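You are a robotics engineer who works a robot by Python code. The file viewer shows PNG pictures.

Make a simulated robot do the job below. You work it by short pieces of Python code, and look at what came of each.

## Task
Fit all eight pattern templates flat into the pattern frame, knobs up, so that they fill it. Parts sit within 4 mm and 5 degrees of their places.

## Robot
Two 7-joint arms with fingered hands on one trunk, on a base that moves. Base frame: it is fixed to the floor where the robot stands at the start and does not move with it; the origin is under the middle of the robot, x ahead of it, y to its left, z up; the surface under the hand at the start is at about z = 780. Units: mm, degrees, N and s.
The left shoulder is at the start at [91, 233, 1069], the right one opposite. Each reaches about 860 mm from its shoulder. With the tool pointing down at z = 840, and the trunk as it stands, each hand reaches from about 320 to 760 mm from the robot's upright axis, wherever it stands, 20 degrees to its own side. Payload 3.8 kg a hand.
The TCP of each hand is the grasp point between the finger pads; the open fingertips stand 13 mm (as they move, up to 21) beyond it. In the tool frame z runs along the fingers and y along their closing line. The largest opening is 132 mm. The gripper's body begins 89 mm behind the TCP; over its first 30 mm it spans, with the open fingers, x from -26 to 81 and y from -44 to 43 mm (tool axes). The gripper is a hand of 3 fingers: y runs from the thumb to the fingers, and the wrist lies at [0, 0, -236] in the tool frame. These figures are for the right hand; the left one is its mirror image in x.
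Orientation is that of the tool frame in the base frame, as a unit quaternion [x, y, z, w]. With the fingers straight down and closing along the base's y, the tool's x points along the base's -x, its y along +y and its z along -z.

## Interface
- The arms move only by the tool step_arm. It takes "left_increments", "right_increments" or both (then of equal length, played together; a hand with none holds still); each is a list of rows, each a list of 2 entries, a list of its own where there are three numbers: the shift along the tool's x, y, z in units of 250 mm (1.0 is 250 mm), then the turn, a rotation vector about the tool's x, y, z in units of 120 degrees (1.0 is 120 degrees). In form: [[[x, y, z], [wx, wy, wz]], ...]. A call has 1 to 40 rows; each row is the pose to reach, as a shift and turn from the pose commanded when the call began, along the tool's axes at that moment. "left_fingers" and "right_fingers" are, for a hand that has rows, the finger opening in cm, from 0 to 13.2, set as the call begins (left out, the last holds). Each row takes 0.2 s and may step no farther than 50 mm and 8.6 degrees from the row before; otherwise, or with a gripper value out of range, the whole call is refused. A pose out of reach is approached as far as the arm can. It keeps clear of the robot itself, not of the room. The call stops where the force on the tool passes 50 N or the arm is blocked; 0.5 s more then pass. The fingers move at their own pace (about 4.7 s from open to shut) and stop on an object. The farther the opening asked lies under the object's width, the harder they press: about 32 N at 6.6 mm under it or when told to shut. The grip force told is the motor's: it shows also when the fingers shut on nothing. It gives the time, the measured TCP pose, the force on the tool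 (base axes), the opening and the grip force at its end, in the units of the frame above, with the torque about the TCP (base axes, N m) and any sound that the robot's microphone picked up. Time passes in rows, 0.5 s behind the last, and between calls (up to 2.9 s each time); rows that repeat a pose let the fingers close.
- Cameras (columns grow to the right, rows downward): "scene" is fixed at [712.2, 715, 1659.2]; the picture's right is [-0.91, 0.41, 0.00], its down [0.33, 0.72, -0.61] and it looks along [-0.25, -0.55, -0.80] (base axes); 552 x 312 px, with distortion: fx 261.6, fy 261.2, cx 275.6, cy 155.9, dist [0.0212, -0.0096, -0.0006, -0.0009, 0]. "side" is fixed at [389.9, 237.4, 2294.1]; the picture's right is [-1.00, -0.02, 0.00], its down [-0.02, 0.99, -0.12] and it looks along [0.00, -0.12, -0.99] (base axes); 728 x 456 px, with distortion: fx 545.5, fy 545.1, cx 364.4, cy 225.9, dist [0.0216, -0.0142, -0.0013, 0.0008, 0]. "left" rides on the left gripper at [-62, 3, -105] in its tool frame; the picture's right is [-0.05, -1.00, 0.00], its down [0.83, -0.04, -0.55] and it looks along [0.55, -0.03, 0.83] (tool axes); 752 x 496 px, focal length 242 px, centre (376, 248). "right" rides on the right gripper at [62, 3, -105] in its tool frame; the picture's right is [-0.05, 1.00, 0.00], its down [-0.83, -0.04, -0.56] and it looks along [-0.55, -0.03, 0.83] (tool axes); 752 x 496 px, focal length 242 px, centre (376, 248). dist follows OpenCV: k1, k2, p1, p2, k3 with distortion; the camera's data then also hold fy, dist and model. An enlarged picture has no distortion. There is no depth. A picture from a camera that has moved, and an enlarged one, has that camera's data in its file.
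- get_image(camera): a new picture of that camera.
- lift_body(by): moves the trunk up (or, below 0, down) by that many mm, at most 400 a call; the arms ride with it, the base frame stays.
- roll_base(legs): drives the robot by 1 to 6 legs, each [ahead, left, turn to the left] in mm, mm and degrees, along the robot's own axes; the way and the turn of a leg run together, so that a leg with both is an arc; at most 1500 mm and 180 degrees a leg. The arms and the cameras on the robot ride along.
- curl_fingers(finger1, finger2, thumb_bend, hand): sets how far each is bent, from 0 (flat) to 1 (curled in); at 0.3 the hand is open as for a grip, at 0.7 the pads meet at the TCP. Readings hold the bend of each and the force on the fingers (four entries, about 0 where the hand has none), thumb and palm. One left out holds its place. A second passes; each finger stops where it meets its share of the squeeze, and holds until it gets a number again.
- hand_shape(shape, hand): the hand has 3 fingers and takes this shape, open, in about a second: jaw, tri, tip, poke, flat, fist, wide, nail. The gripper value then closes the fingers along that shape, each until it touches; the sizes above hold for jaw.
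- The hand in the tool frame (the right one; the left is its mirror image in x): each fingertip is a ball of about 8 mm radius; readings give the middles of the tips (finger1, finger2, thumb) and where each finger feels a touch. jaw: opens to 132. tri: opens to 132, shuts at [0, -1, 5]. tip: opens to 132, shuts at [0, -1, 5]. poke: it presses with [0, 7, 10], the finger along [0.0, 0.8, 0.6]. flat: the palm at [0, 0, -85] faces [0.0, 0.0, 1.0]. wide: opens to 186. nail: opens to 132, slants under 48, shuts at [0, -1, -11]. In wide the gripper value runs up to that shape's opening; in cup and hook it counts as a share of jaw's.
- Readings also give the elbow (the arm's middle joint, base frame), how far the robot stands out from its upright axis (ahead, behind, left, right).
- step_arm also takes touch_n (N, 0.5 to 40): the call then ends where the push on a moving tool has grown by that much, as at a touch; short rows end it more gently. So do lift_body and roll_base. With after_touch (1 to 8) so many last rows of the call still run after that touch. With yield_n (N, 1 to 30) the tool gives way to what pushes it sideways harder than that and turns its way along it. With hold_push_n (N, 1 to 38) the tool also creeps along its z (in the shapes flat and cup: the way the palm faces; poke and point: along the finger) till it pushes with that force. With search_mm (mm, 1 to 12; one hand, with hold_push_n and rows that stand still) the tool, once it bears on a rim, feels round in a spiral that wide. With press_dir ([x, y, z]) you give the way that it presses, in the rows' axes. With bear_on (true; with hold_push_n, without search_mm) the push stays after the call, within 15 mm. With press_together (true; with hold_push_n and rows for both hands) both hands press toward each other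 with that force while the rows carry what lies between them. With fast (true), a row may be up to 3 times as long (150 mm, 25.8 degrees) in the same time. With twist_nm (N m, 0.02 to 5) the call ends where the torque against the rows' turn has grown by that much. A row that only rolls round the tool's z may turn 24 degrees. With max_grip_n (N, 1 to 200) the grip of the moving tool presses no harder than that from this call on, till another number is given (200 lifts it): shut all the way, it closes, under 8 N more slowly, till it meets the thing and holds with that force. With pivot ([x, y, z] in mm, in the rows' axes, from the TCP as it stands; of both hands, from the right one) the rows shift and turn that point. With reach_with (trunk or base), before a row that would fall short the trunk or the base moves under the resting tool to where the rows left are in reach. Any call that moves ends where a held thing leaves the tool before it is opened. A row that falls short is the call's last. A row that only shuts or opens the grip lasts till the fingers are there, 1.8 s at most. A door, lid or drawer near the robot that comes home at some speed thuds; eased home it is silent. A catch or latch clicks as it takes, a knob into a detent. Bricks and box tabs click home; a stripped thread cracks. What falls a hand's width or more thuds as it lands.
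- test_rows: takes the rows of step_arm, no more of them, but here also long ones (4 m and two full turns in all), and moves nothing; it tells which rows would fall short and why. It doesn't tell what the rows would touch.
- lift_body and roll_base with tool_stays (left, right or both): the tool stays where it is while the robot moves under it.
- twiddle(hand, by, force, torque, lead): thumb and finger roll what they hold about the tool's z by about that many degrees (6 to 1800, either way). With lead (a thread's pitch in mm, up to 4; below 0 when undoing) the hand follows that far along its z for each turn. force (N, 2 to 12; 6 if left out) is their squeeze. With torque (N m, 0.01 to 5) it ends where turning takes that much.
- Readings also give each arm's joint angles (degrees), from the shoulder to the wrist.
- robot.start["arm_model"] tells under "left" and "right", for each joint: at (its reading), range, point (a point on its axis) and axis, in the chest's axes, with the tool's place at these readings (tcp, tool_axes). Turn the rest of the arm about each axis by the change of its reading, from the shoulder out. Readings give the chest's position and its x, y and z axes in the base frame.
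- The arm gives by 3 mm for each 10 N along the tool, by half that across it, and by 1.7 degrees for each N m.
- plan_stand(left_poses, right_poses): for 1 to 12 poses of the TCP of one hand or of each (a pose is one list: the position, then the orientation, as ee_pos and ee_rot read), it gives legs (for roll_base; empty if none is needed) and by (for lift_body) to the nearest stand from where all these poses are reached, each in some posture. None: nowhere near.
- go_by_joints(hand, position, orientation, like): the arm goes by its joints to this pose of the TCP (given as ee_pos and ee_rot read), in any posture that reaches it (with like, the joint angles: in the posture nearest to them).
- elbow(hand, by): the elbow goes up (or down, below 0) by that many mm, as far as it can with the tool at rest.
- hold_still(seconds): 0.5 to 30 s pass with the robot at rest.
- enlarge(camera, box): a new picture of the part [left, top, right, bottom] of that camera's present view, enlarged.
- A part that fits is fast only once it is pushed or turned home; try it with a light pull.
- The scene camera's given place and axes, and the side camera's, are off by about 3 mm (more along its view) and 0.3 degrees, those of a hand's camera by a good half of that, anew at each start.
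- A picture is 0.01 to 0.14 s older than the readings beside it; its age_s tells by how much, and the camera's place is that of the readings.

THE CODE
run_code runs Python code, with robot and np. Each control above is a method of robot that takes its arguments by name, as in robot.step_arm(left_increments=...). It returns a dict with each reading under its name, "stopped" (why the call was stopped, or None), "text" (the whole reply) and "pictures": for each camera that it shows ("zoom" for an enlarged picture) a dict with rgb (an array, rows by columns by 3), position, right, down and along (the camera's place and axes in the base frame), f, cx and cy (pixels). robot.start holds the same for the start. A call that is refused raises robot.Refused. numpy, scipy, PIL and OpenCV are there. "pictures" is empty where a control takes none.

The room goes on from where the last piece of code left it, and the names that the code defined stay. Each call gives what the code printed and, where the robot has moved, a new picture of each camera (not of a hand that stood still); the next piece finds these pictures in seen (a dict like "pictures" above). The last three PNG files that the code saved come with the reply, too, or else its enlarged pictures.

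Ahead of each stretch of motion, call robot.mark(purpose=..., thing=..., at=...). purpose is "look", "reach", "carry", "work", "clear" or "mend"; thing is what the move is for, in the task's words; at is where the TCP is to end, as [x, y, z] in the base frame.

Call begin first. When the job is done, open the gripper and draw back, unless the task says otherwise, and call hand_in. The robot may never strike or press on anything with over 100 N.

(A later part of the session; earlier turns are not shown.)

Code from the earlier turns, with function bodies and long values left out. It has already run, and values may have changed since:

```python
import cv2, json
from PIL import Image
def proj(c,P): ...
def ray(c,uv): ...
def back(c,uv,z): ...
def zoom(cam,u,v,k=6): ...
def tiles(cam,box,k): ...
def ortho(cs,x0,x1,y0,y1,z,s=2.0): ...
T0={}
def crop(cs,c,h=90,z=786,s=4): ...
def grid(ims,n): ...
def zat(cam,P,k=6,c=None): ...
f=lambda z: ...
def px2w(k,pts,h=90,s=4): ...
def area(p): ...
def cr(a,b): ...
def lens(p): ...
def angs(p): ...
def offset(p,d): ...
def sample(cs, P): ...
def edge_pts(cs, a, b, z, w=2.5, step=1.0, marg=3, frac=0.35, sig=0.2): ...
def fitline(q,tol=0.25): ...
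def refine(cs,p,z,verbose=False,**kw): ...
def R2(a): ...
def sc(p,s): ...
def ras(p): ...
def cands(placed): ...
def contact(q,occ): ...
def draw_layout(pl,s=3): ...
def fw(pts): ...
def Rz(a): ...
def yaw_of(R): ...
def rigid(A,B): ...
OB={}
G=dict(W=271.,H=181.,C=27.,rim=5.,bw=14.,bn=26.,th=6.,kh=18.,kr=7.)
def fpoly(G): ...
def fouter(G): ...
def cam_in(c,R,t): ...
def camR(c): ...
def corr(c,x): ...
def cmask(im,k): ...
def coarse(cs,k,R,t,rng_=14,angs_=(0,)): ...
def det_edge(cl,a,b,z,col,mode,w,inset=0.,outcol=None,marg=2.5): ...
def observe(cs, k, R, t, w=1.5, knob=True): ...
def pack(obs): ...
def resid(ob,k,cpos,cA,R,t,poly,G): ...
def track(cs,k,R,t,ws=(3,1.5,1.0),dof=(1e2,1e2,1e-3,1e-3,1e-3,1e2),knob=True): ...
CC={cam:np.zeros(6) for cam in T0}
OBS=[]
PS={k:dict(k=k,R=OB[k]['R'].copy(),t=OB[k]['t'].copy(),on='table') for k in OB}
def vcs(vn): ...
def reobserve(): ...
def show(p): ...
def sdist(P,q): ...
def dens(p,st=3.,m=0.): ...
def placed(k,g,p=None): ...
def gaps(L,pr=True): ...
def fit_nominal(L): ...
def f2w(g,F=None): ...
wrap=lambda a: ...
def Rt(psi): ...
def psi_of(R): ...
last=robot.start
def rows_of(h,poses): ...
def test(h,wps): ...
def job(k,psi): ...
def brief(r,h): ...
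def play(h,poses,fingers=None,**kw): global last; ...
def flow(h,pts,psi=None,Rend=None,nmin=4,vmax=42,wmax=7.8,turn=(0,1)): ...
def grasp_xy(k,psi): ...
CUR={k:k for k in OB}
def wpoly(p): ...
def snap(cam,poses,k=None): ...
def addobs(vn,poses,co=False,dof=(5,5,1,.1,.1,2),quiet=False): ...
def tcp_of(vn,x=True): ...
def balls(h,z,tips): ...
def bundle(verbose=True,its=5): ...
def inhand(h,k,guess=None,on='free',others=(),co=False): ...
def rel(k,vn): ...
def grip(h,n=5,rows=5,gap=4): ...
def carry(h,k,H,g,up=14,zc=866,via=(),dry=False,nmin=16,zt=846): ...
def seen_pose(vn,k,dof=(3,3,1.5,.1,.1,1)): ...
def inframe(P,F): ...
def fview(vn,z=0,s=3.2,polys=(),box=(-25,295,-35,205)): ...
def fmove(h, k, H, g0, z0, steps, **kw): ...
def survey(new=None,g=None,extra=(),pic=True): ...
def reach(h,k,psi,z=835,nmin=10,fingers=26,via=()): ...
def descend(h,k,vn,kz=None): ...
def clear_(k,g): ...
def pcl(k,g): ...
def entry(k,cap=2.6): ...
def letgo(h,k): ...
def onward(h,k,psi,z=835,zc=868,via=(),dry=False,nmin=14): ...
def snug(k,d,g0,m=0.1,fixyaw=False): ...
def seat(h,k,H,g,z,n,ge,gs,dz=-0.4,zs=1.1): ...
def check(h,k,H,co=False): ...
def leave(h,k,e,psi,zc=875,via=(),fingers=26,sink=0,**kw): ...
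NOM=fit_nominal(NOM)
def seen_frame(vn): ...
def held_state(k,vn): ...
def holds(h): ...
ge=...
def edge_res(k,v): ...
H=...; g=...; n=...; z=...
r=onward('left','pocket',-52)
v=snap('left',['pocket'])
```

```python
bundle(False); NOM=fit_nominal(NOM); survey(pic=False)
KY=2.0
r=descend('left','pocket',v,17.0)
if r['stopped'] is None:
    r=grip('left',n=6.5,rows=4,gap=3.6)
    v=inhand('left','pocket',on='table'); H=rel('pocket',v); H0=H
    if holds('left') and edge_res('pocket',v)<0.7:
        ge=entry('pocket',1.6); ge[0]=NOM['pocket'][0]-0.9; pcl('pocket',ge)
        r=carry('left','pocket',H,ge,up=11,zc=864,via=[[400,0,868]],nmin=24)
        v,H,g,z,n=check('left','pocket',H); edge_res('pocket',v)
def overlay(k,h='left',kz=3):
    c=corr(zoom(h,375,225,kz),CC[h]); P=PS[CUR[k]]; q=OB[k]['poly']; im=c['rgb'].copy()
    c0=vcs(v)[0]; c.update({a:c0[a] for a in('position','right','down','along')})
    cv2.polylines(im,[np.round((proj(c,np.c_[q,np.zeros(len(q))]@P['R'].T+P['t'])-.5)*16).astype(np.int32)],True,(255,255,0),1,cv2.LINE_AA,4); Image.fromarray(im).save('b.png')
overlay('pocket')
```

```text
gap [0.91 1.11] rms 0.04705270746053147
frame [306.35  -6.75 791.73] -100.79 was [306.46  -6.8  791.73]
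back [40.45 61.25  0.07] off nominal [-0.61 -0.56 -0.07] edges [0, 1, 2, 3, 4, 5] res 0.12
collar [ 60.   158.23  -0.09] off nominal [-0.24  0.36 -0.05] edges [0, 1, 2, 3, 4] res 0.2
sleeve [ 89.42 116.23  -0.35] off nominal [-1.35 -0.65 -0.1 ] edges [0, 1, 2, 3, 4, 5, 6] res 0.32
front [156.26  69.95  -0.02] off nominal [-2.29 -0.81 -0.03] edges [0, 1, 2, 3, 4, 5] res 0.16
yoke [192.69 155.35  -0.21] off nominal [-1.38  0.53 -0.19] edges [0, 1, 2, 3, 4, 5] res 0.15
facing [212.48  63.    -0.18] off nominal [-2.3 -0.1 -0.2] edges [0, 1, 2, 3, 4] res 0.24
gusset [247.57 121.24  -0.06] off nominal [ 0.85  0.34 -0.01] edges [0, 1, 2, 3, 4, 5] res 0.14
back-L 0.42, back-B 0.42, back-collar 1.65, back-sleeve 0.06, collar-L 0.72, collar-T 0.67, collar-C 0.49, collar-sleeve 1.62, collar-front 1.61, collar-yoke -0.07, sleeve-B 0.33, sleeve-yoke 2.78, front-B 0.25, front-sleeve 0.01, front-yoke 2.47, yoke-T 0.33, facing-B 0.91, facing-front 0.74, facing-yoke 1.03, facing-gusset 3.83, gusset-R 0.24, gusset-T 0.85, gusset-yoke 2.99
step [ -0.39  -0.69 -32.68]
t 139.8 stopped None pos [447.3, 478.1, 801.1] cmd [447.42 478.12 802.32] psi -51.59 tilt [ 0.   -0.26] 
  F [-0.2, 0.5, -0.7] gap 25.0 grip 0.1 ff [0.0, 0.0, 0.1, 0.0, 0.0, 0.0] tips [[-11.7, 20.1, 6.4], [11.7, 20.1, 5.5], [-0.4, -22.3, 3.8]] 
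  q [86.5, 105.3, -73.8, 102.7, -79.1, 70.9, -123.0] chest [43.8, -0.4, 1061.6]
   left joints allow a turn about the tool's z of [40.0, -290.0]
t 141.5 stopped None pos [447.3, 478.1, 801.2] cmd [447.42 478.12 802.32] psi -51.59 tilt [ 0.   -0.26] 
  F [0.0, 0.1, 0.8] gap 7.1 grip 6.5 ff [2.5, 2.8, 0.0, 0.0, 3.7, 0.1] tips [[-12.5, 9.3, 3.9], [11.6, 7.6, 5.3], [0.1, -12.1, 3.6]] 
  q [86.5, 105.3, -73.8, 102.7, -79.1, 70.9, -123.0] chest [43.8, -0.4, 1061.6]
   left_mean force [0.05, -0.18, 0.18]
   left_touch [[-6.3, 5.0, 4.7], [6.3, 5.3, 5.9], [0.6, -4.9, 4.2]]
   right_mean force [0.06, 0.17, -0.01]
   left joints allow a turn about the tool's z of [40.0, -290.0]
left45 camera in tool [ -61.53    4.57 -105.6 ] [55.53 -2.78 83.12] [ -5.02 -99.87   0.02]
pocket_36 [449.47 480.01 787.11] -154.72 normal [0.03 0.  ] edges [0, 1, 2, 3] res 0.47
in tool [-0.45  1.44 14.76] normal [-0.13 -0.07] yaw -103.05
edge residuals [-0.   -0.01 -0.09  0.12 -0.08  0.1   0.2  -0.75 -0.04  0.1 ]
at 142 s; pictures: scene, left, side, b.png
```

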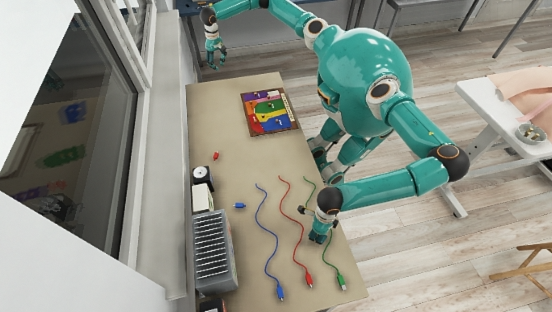

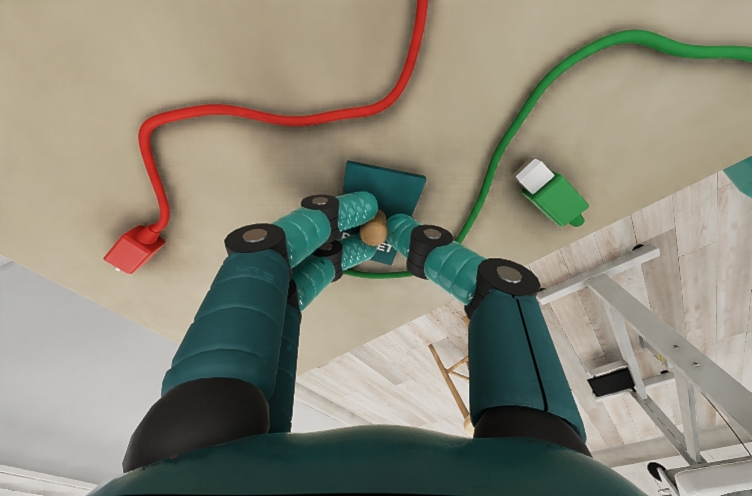

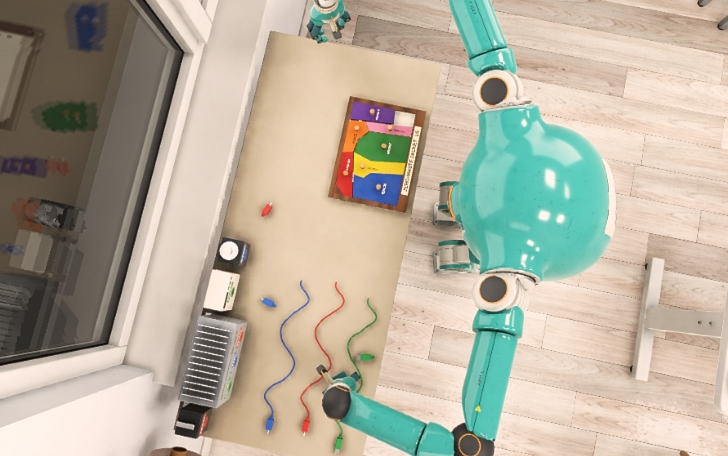

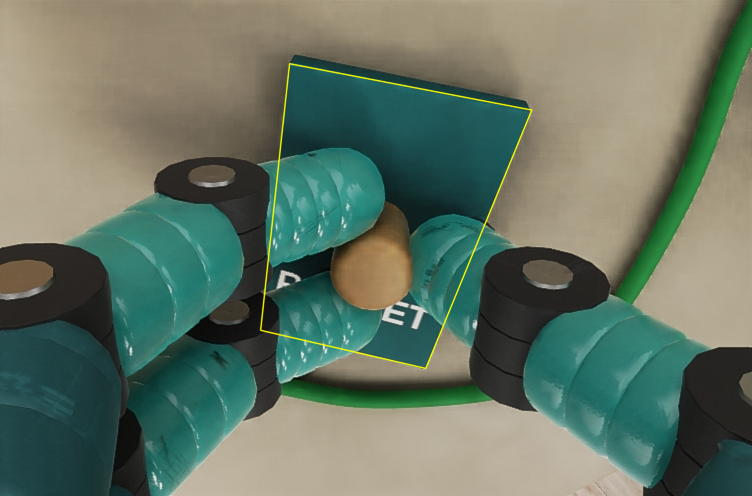

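```python
ge=entry('pocket',1.6); ge[0]=NOM['pocket'][0]-0.9; pcl('pocket',ge)
r=carry('left','pocket',H,ge,up=12,zc=864,via=[[400,0,868]],nmin=24)
if r:
    v,H,g,z,n=check('left','pocket',H); edge_res('pocket',v); overlay('pocket')
```

```text
pocket [251.27  29.15  -0.1 ] {'R': 1.04, 'B': 1.04, 'facing': 3.28, 'gusset': 1.21}
pocket [250.37  29.15  -0.1 ] {'R': 1.94, 'B': 1.04, 'facing': 2.38, 'gusset': 1.14}
26 rows, psi 1.8 every row is in reach
t 147.1 stopped None pos [288.8, -259.1, 820.6] cmd [ 287.59 -259.64  819.57] psi 1.72 tilt [ 0.12 -0.11] 
  F [-0.3, -0.5, -1.0] gap 7.0 grip 6.4 ff [2.6, 2.9, 0.1, 0.1, 3.7, 0.1] tips [[-11.9, 10.3, 4.9], [11.6, 7.6, 5.3], [0.1, -12.1, 3.6]] 
  q [128.6, -6.0, -78.9, 73.8, -85.9, 84.4, 18.4] chest [45.4, -0.3, 1060.8]
   left_touch [[-5.9, 5.1, 4.3], [5.8, 4.5, 4.6], [-0.8, -4.7, 4.5]]
   left joints allow a turn about the tool's z of [190.0, -150.0]
left46 camera in tool [ -62.54    3.32 -106.18] [55.48 -2.98 83.15] [ -5.3  -99.86  -0.05]
pocket_37 [ 289.72 -257.72  806.71] -101.67 normal [-0.17  3.21] edges [0, 1, 2, 3] res 0.34
left46 frame [306.99  -6.34 791.71] -100.95 [0.01 0.03] n 4 res 0.04
in tool [-0.51  1.4  15.13] normal [0.01 3.12] yaw -103.47
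frame shift [ 0.59  0.49  0.14 -0.09  0.05  0.05] {'frame': (4, 0.09), 'back': (4, 0.03), 'sleeve': (6, 0.01), 'front': (22, 0.1), 'facing': (20, 0.11), 'gusset': (9, 0.1)}
pocket level pose [249.63  29.89  -0.88] height 13.34 lean [-3.01 -0.8 ]
pocket [250.23  30.05  -0.88] {'R': 1.68, 'B': 1.69, 'facing': 2.03, 'gusset': 0.43}
edge residuals [ 0.04 -0.04 -0.01  0.07 -0.04 -0.01  0.11  0.01 -0.05  0.11]
at 147 s; pictures: scene, left, side, a.png, b.png
```

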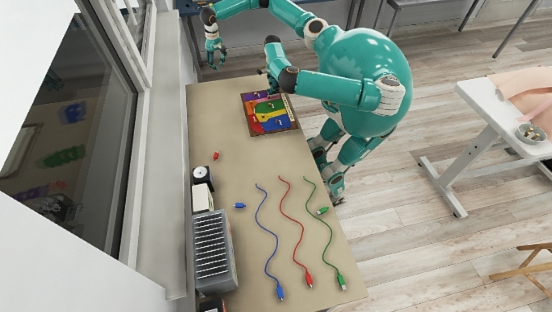

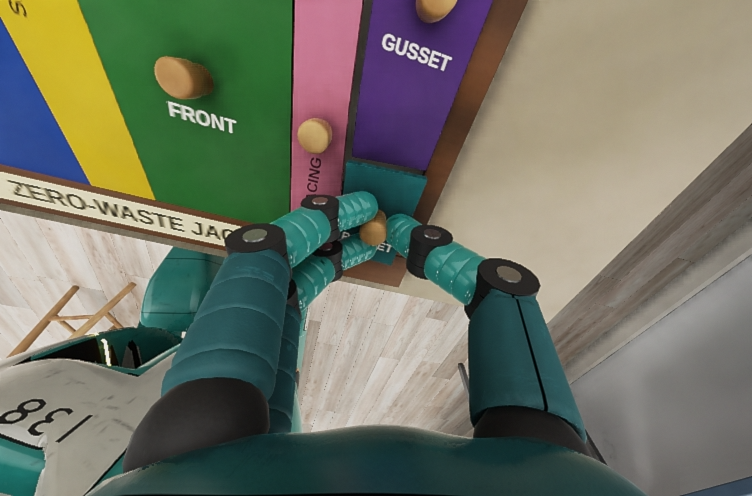

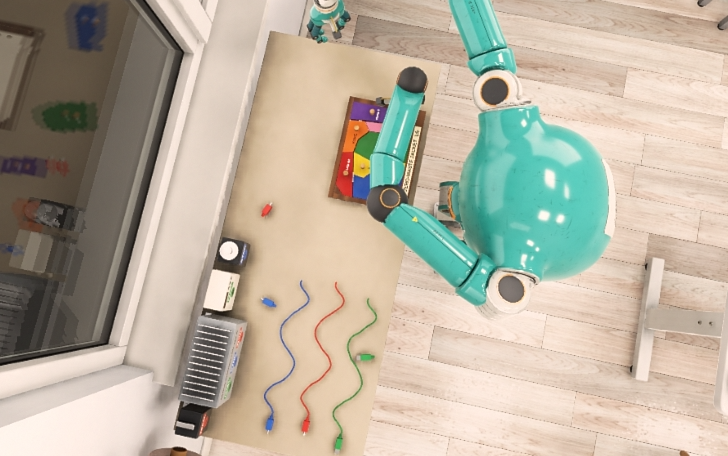

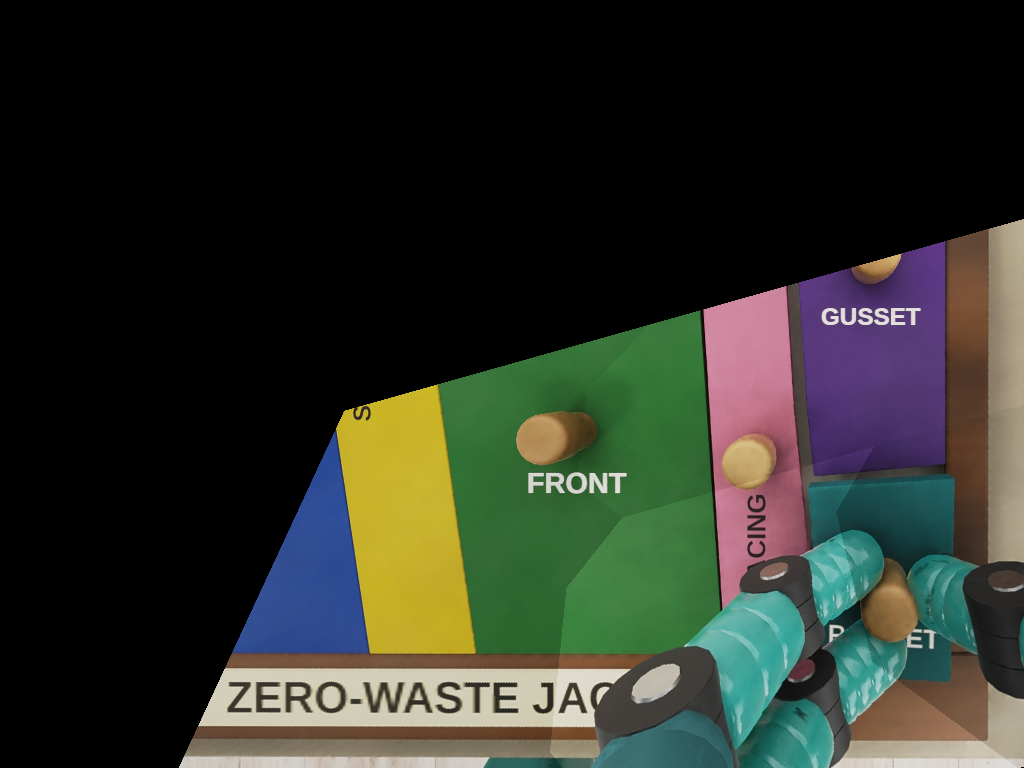

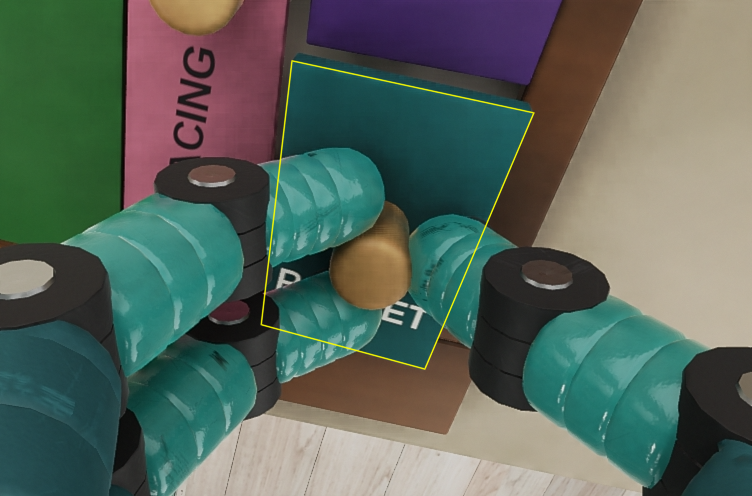

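```python
ge=np.array([250.3,29.3,-0.1]); gi=ge+np.r_[np.radians(n)*17,0]
r=fmove('left','pocket',H,g,z,[(gi,9,3),(gi+[0.3,0.1,0],0.0,6)])
v,H,g,z,n=check('left','pocket',H); overlay('pocket')
```

```text
t 149.0 stopped None pos [287.8, -260.2, 806.6] cmd [ 286.88 -259.59  806.23] psi 2.41 tilt [ 0.12 -0.11] 
  F [-0.5, 0.0, 0.2] gap 7.0 grip 6.5 ff [2.6, 2.8, 0.0, 0.1, 3.8, 0.0] tips [[-11.9, 10.3, 4.9], [11.6, 7.6, 5.3], [0.1, -12.1, 3.6]] 
  q [127.5, -6.5, -80.1, 73.8, -86.7, 83.4, 19.1] chest [45.4, -0.4, 1060.8]
   left_touch [[-5.5, 4.9, 4.3], [7.0, 4.7, 5.3], [-0.7, -5.0, 3.9]]
   left joints allow a turn about the tool's z of [190.0, -150.0]
left47 camera in tool [ -61.41    3.42 -105.69] [55.53 -2.61 83.13] [ -5.14 -99.87   0.29]
pocket_38 [ 287.6  -257.87  792.4 ] -100.96 normal [0.19 3.19] edges [0, 1, 2, 3] res 0.41
left47 frame [306.77  -6.44 791.72] -100.76 [-0.    0.01] n 4 res 0.01
in tool [-0.64  1.77 14.97] normal [-0.34  3.29] yaw -103.36
frame shift [-0.44  0.04 -0.74  0.09  0.05  0.05] {'frame': (4, 0.04), 'back': (4, 0.01), 'sleeve': (6, 0.04), 'front': (22, 0.09), 'facing': (22, 0.18), 'gusset': (6, 0.04)}
pocket level pose [249.47  28.81  -0.18] height 0.73 lean [-3.24 -0.48]
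pocket [250.12  28.91  -0.18] {'R': 2.15, 'B': 0.77, 'facing': 2.12, 'gusset': 1.39}
at 149 s; pictures: scene, left, side, a.png, b.png
```

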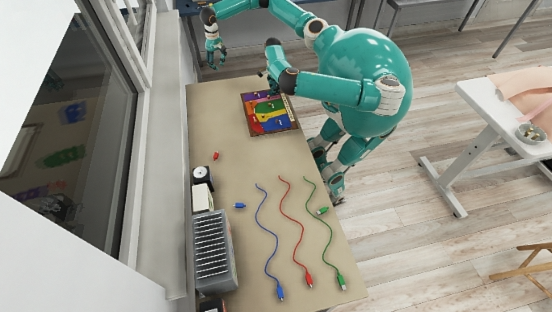

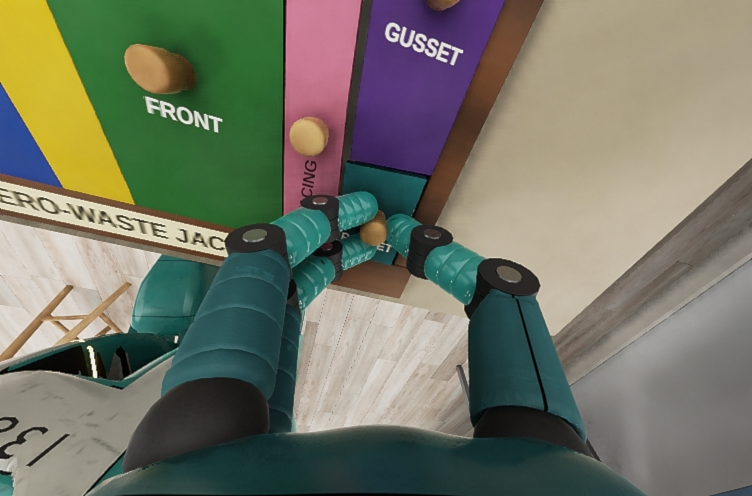

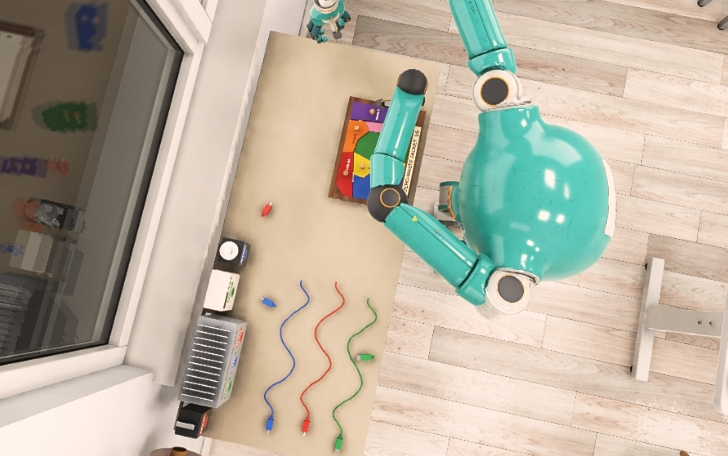

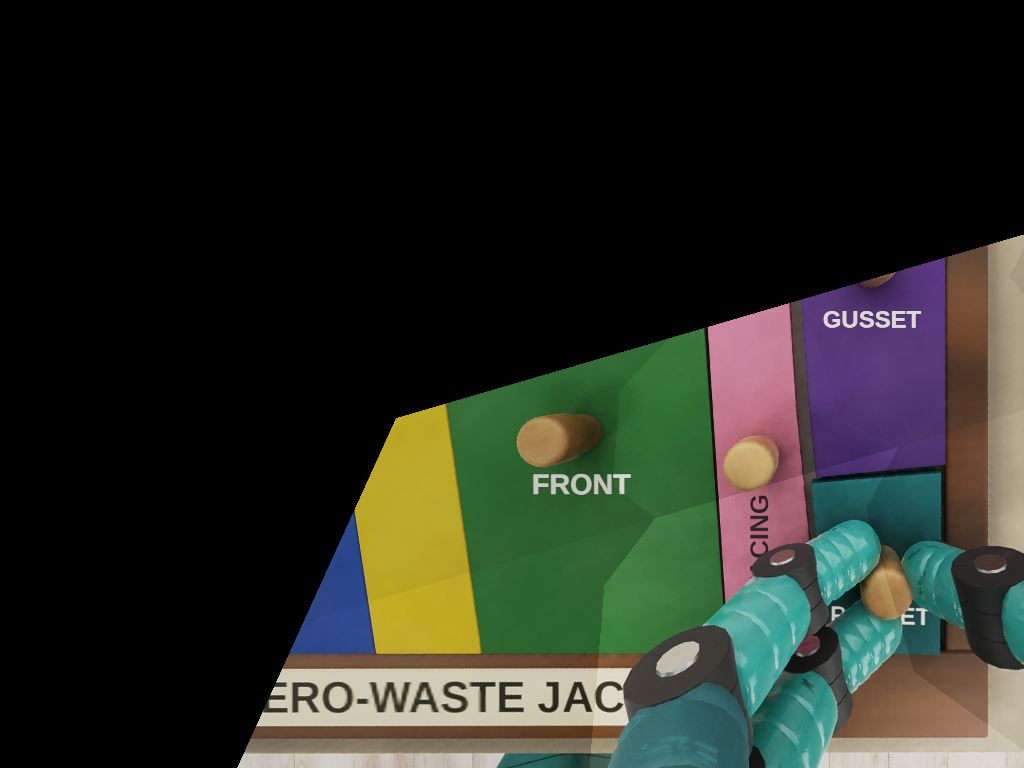

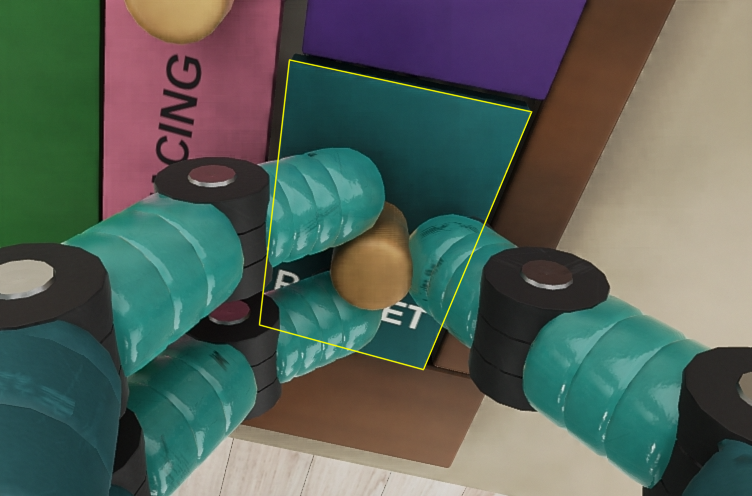

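```python
r=leave('left','pocket',[460,200,950],5,zc=880,fingers=60,nmin=16)
survey('pocket',g)
```

```text
21 rows every row is in reach
t 154.6 stopped None pos [462.2, 200.5, 948.9] cmd [460. 200. 950.] psi 4.93 tilt [0. 0.] 
  F [0.1, 0.1, 0.7] gap 59.3 grip 0.0 ff [0.1, 0.1, 0.0, 0.0, 0.1, 0.1] tips [[-12.0, 37.5, 5.4], [11.8, 37.7, 6.2], [-1.0, -38.5, 4.0]] 
  q [114.3, 75.7, -63.9, 113.5, -74.6, 98.5, -18.9] chest [43.8, -0.1, 1062.5]
   left joints allow a turn about the tool's z of [150.0, -190.0]
frame [306.37  -6.75 791.73] -100.8 was [306.46  -6.8  791.73]
back [40.43 61.24  0.08] off nominal [-0.63 -0.57 -0.06] edges [0, 1, 2, 3, 4, 5] res 0.11
collar [ 59.97 158.23  -0.09] off nominal [-0.27  0.35 -0.05] edges [0, 1, 2, 3, 4] res 0.18
sleeve [ 89.39 116.23  -0.33] off nominal [-1.38 -0.65 -0.09] edges [0, 1, 2, 3, 4, 5, 6] res 0.32
front [156.25  69.97  -0.01] off nominal [-2.29 -0.79 -0.02] edges [0, 1, 2, 3, 4, 5] res 0.16
yoke [192.65 155.37  -0.2 ] off nominal [-1.41  0.55 -0.18] edges [0, 1, 2, 3, 4, 5] res 0.15
facing [212.48  63.04  -0.16] off nominal [-2.3  -0.06 -0.19] edges [0, 1, 2, 3, 4] res 0.22
gusset [247.56 121.26  -0.05] off nominal [ 0.83  0.36 -0.  ] edges [1, 2, 3, 4, 5] res 0.15
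pocket [250.88  28.86  -0.03] off nominal [-0.39 -0.49  0.07] edges [0, 1, 2, 3] res 0.16
back-L 0.40, back-B 0.42, back-collar 1.65, back-sleeve 0.06, collar-L 0.69, collar-T 0.68, collar-C 0.47, collar-sleeve 1.63, collar-front 1.59, collar-yoke -0.07, sleeve-B 0.33, sleeve-yoke 2.79, front-B 0.28, front-sleeve 0.01, front-yoke 2.47, yoke-T 0.31, facing-B 0.95, facing-front 0.76, facing-yoke 1.02, facing-gusset 3.83, facing-pocket 2.82, gusset-R 0.27, gusset-T 0.83, gusset-yoke 3.00, gusset-pocket 1.47, pocket-R 1.46, pocket-B 0.77
at 155 s; pictures: scene, left, side, a.png
```

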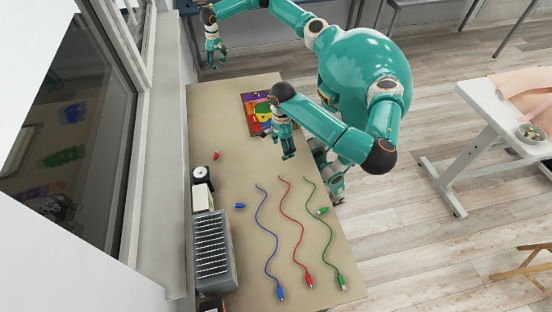

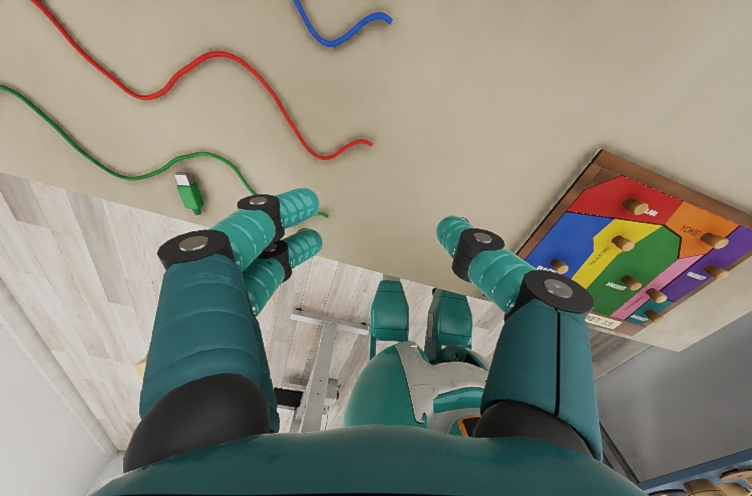

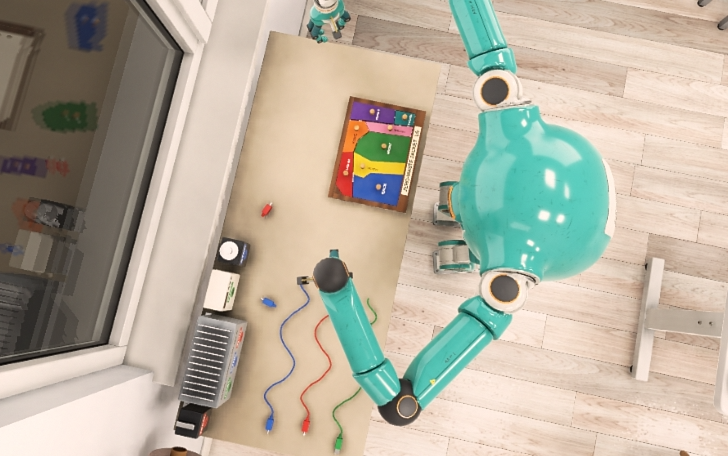

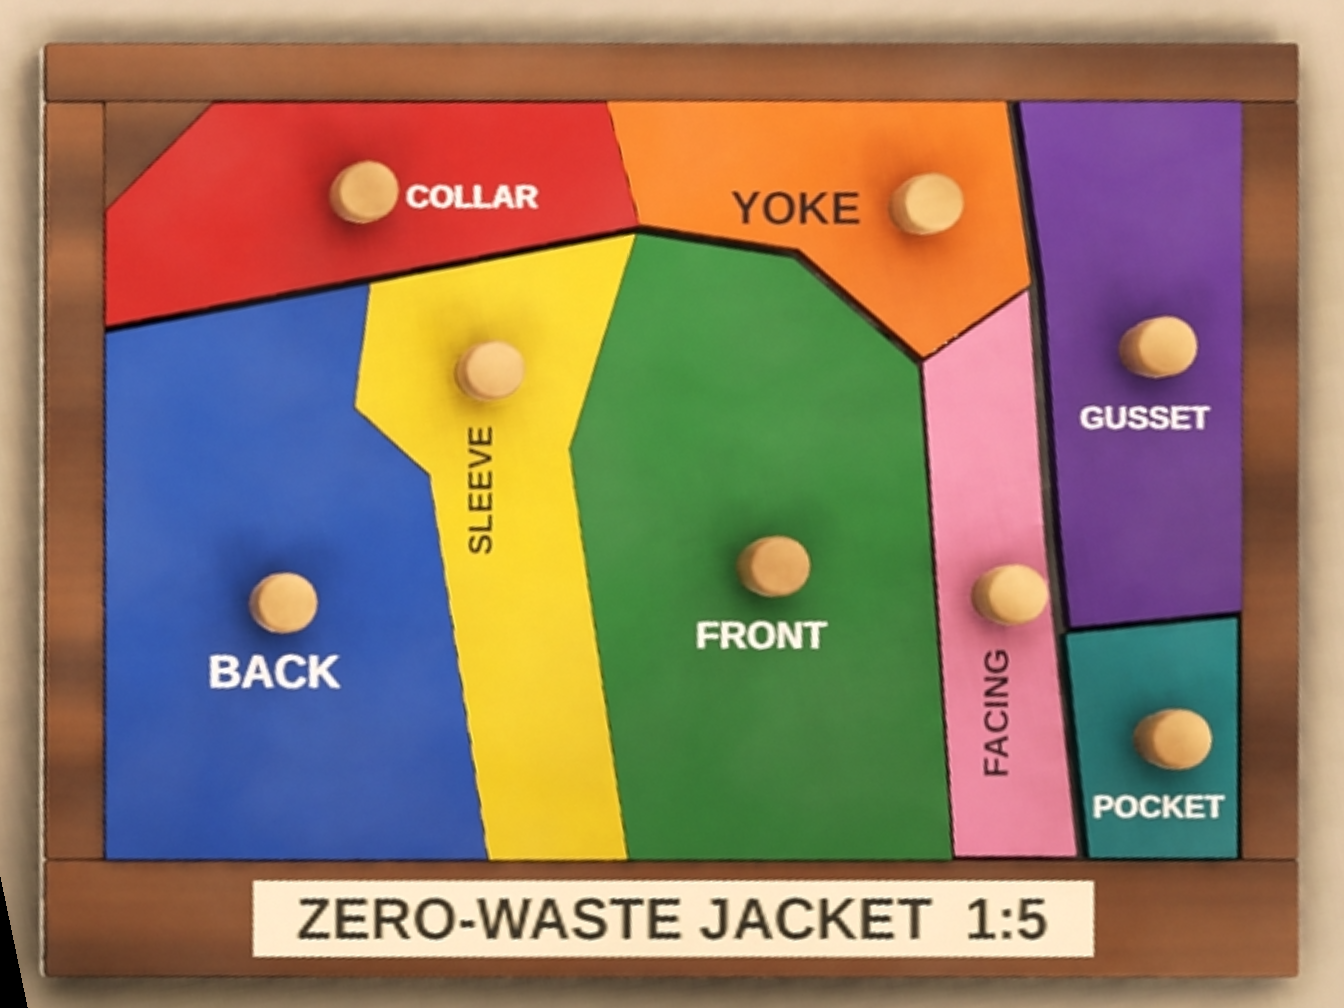

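```python
a=zoom('left',635,245,2.6); b=zoom('left',670,290,5)
Image.fromarray(grid([a['rgb'],b['rgb']],2)).save('a.png')
vl=snap('left',['frame'],5); F=seen_frame(vl); Image.fromarray(fview(vl,1.1,3.5)).save('b.png')
ts=tiles('side',[200,20,440,456],3)
Image.fromarray(np.vstack([ortho(T0['side'],200,800,-480,680,786,1),ortho(ts,200,800,-480,680,786,1)])).save('c.png')
```

```text
left48 camera in tool [ -61.8    3.1 -106.2] [55.44 -3.   83.16] [ -5.24 -99.86  -0.11]
frame shift [ 1.29 -0.02  0.19 -0.01 -0.06  0.07] {'frame': (6, 0.13), 'back': (22, 0.05), 'collar': (29, 0.21), 'sleeve': (15, 0.08), 'front': (31, 0.1), 'yoke': (10, 0.05), 'facing': (10, 0.04), 'gusset': (10, 0.06), 'pocket': (8, 0.09)}
at 155 s; pictures: a.png, b.png, c.png
```

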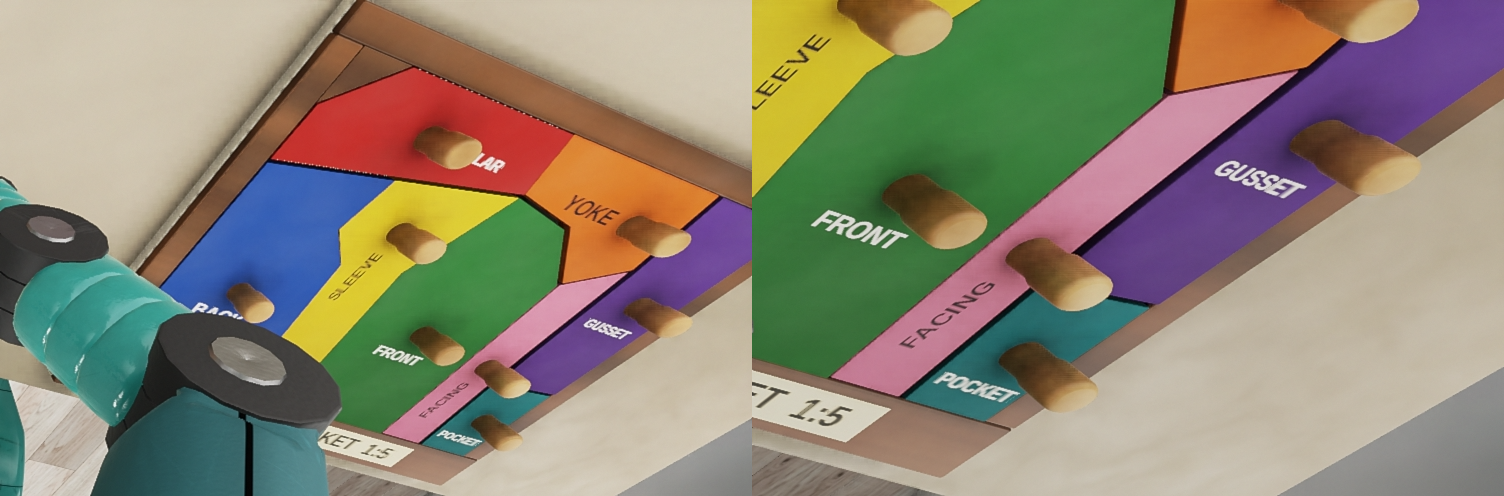

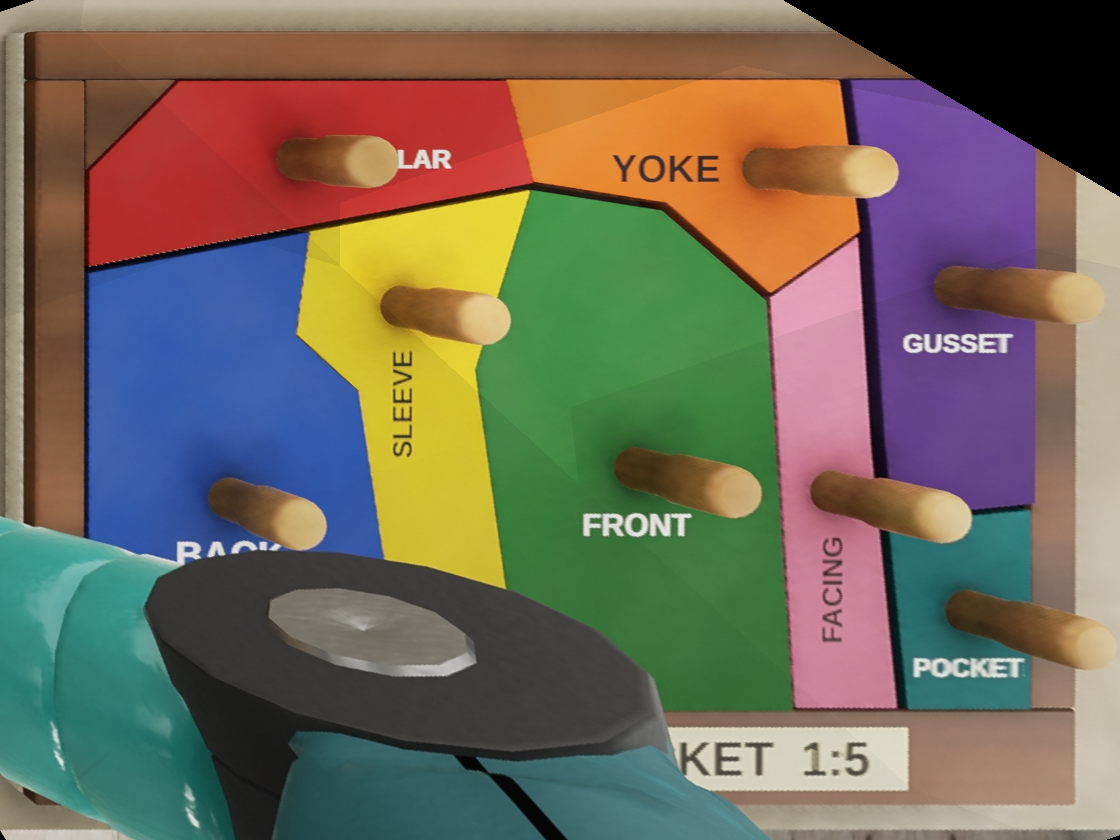

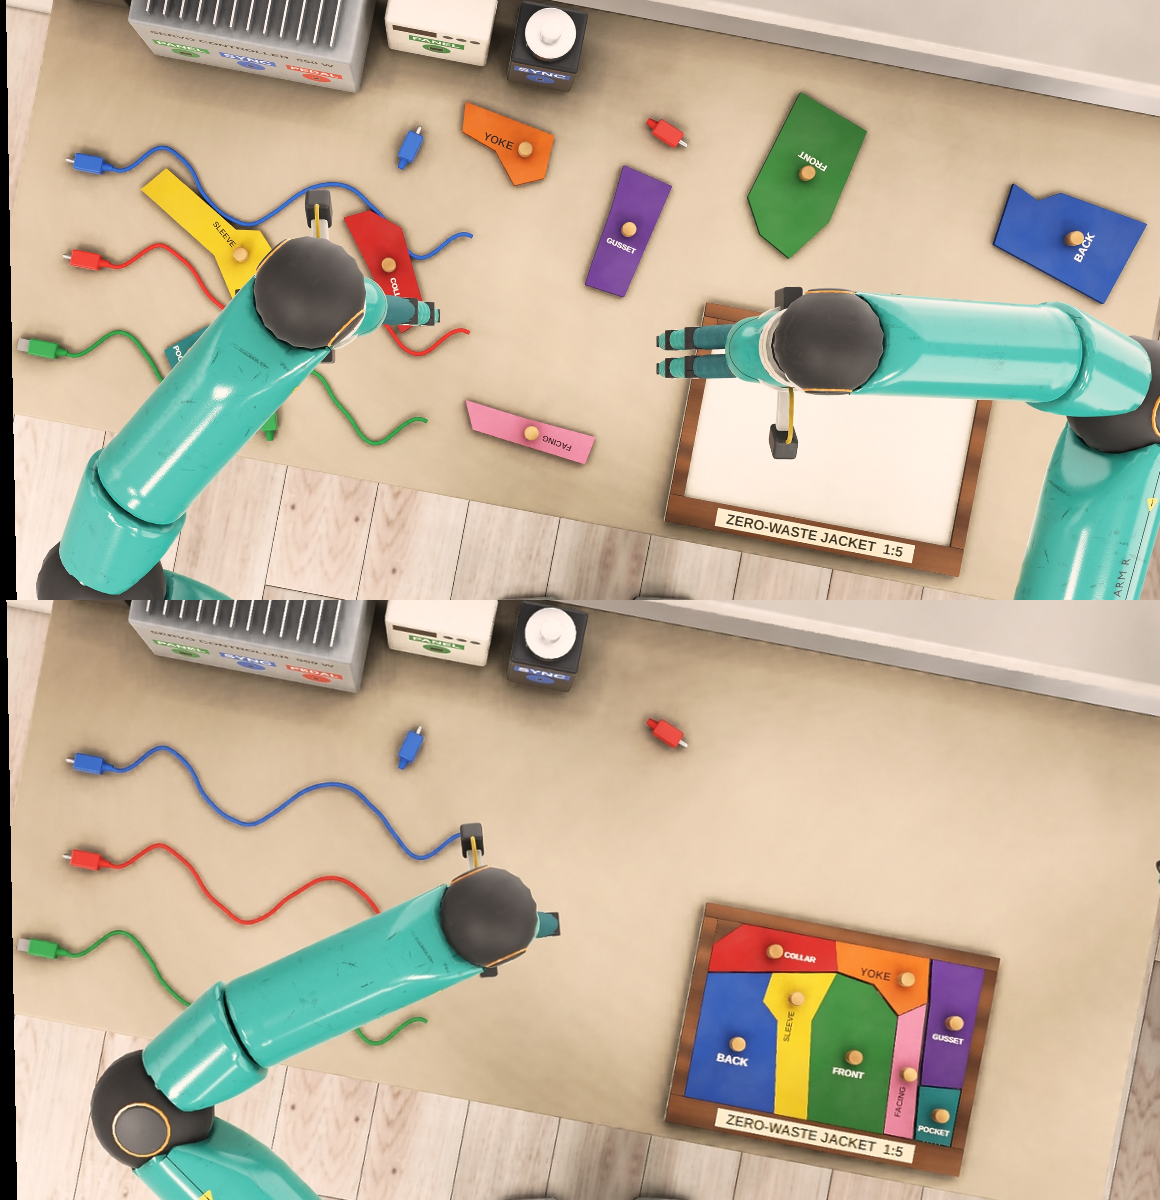

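Request:
hand_in()

```text
Handed in.
```

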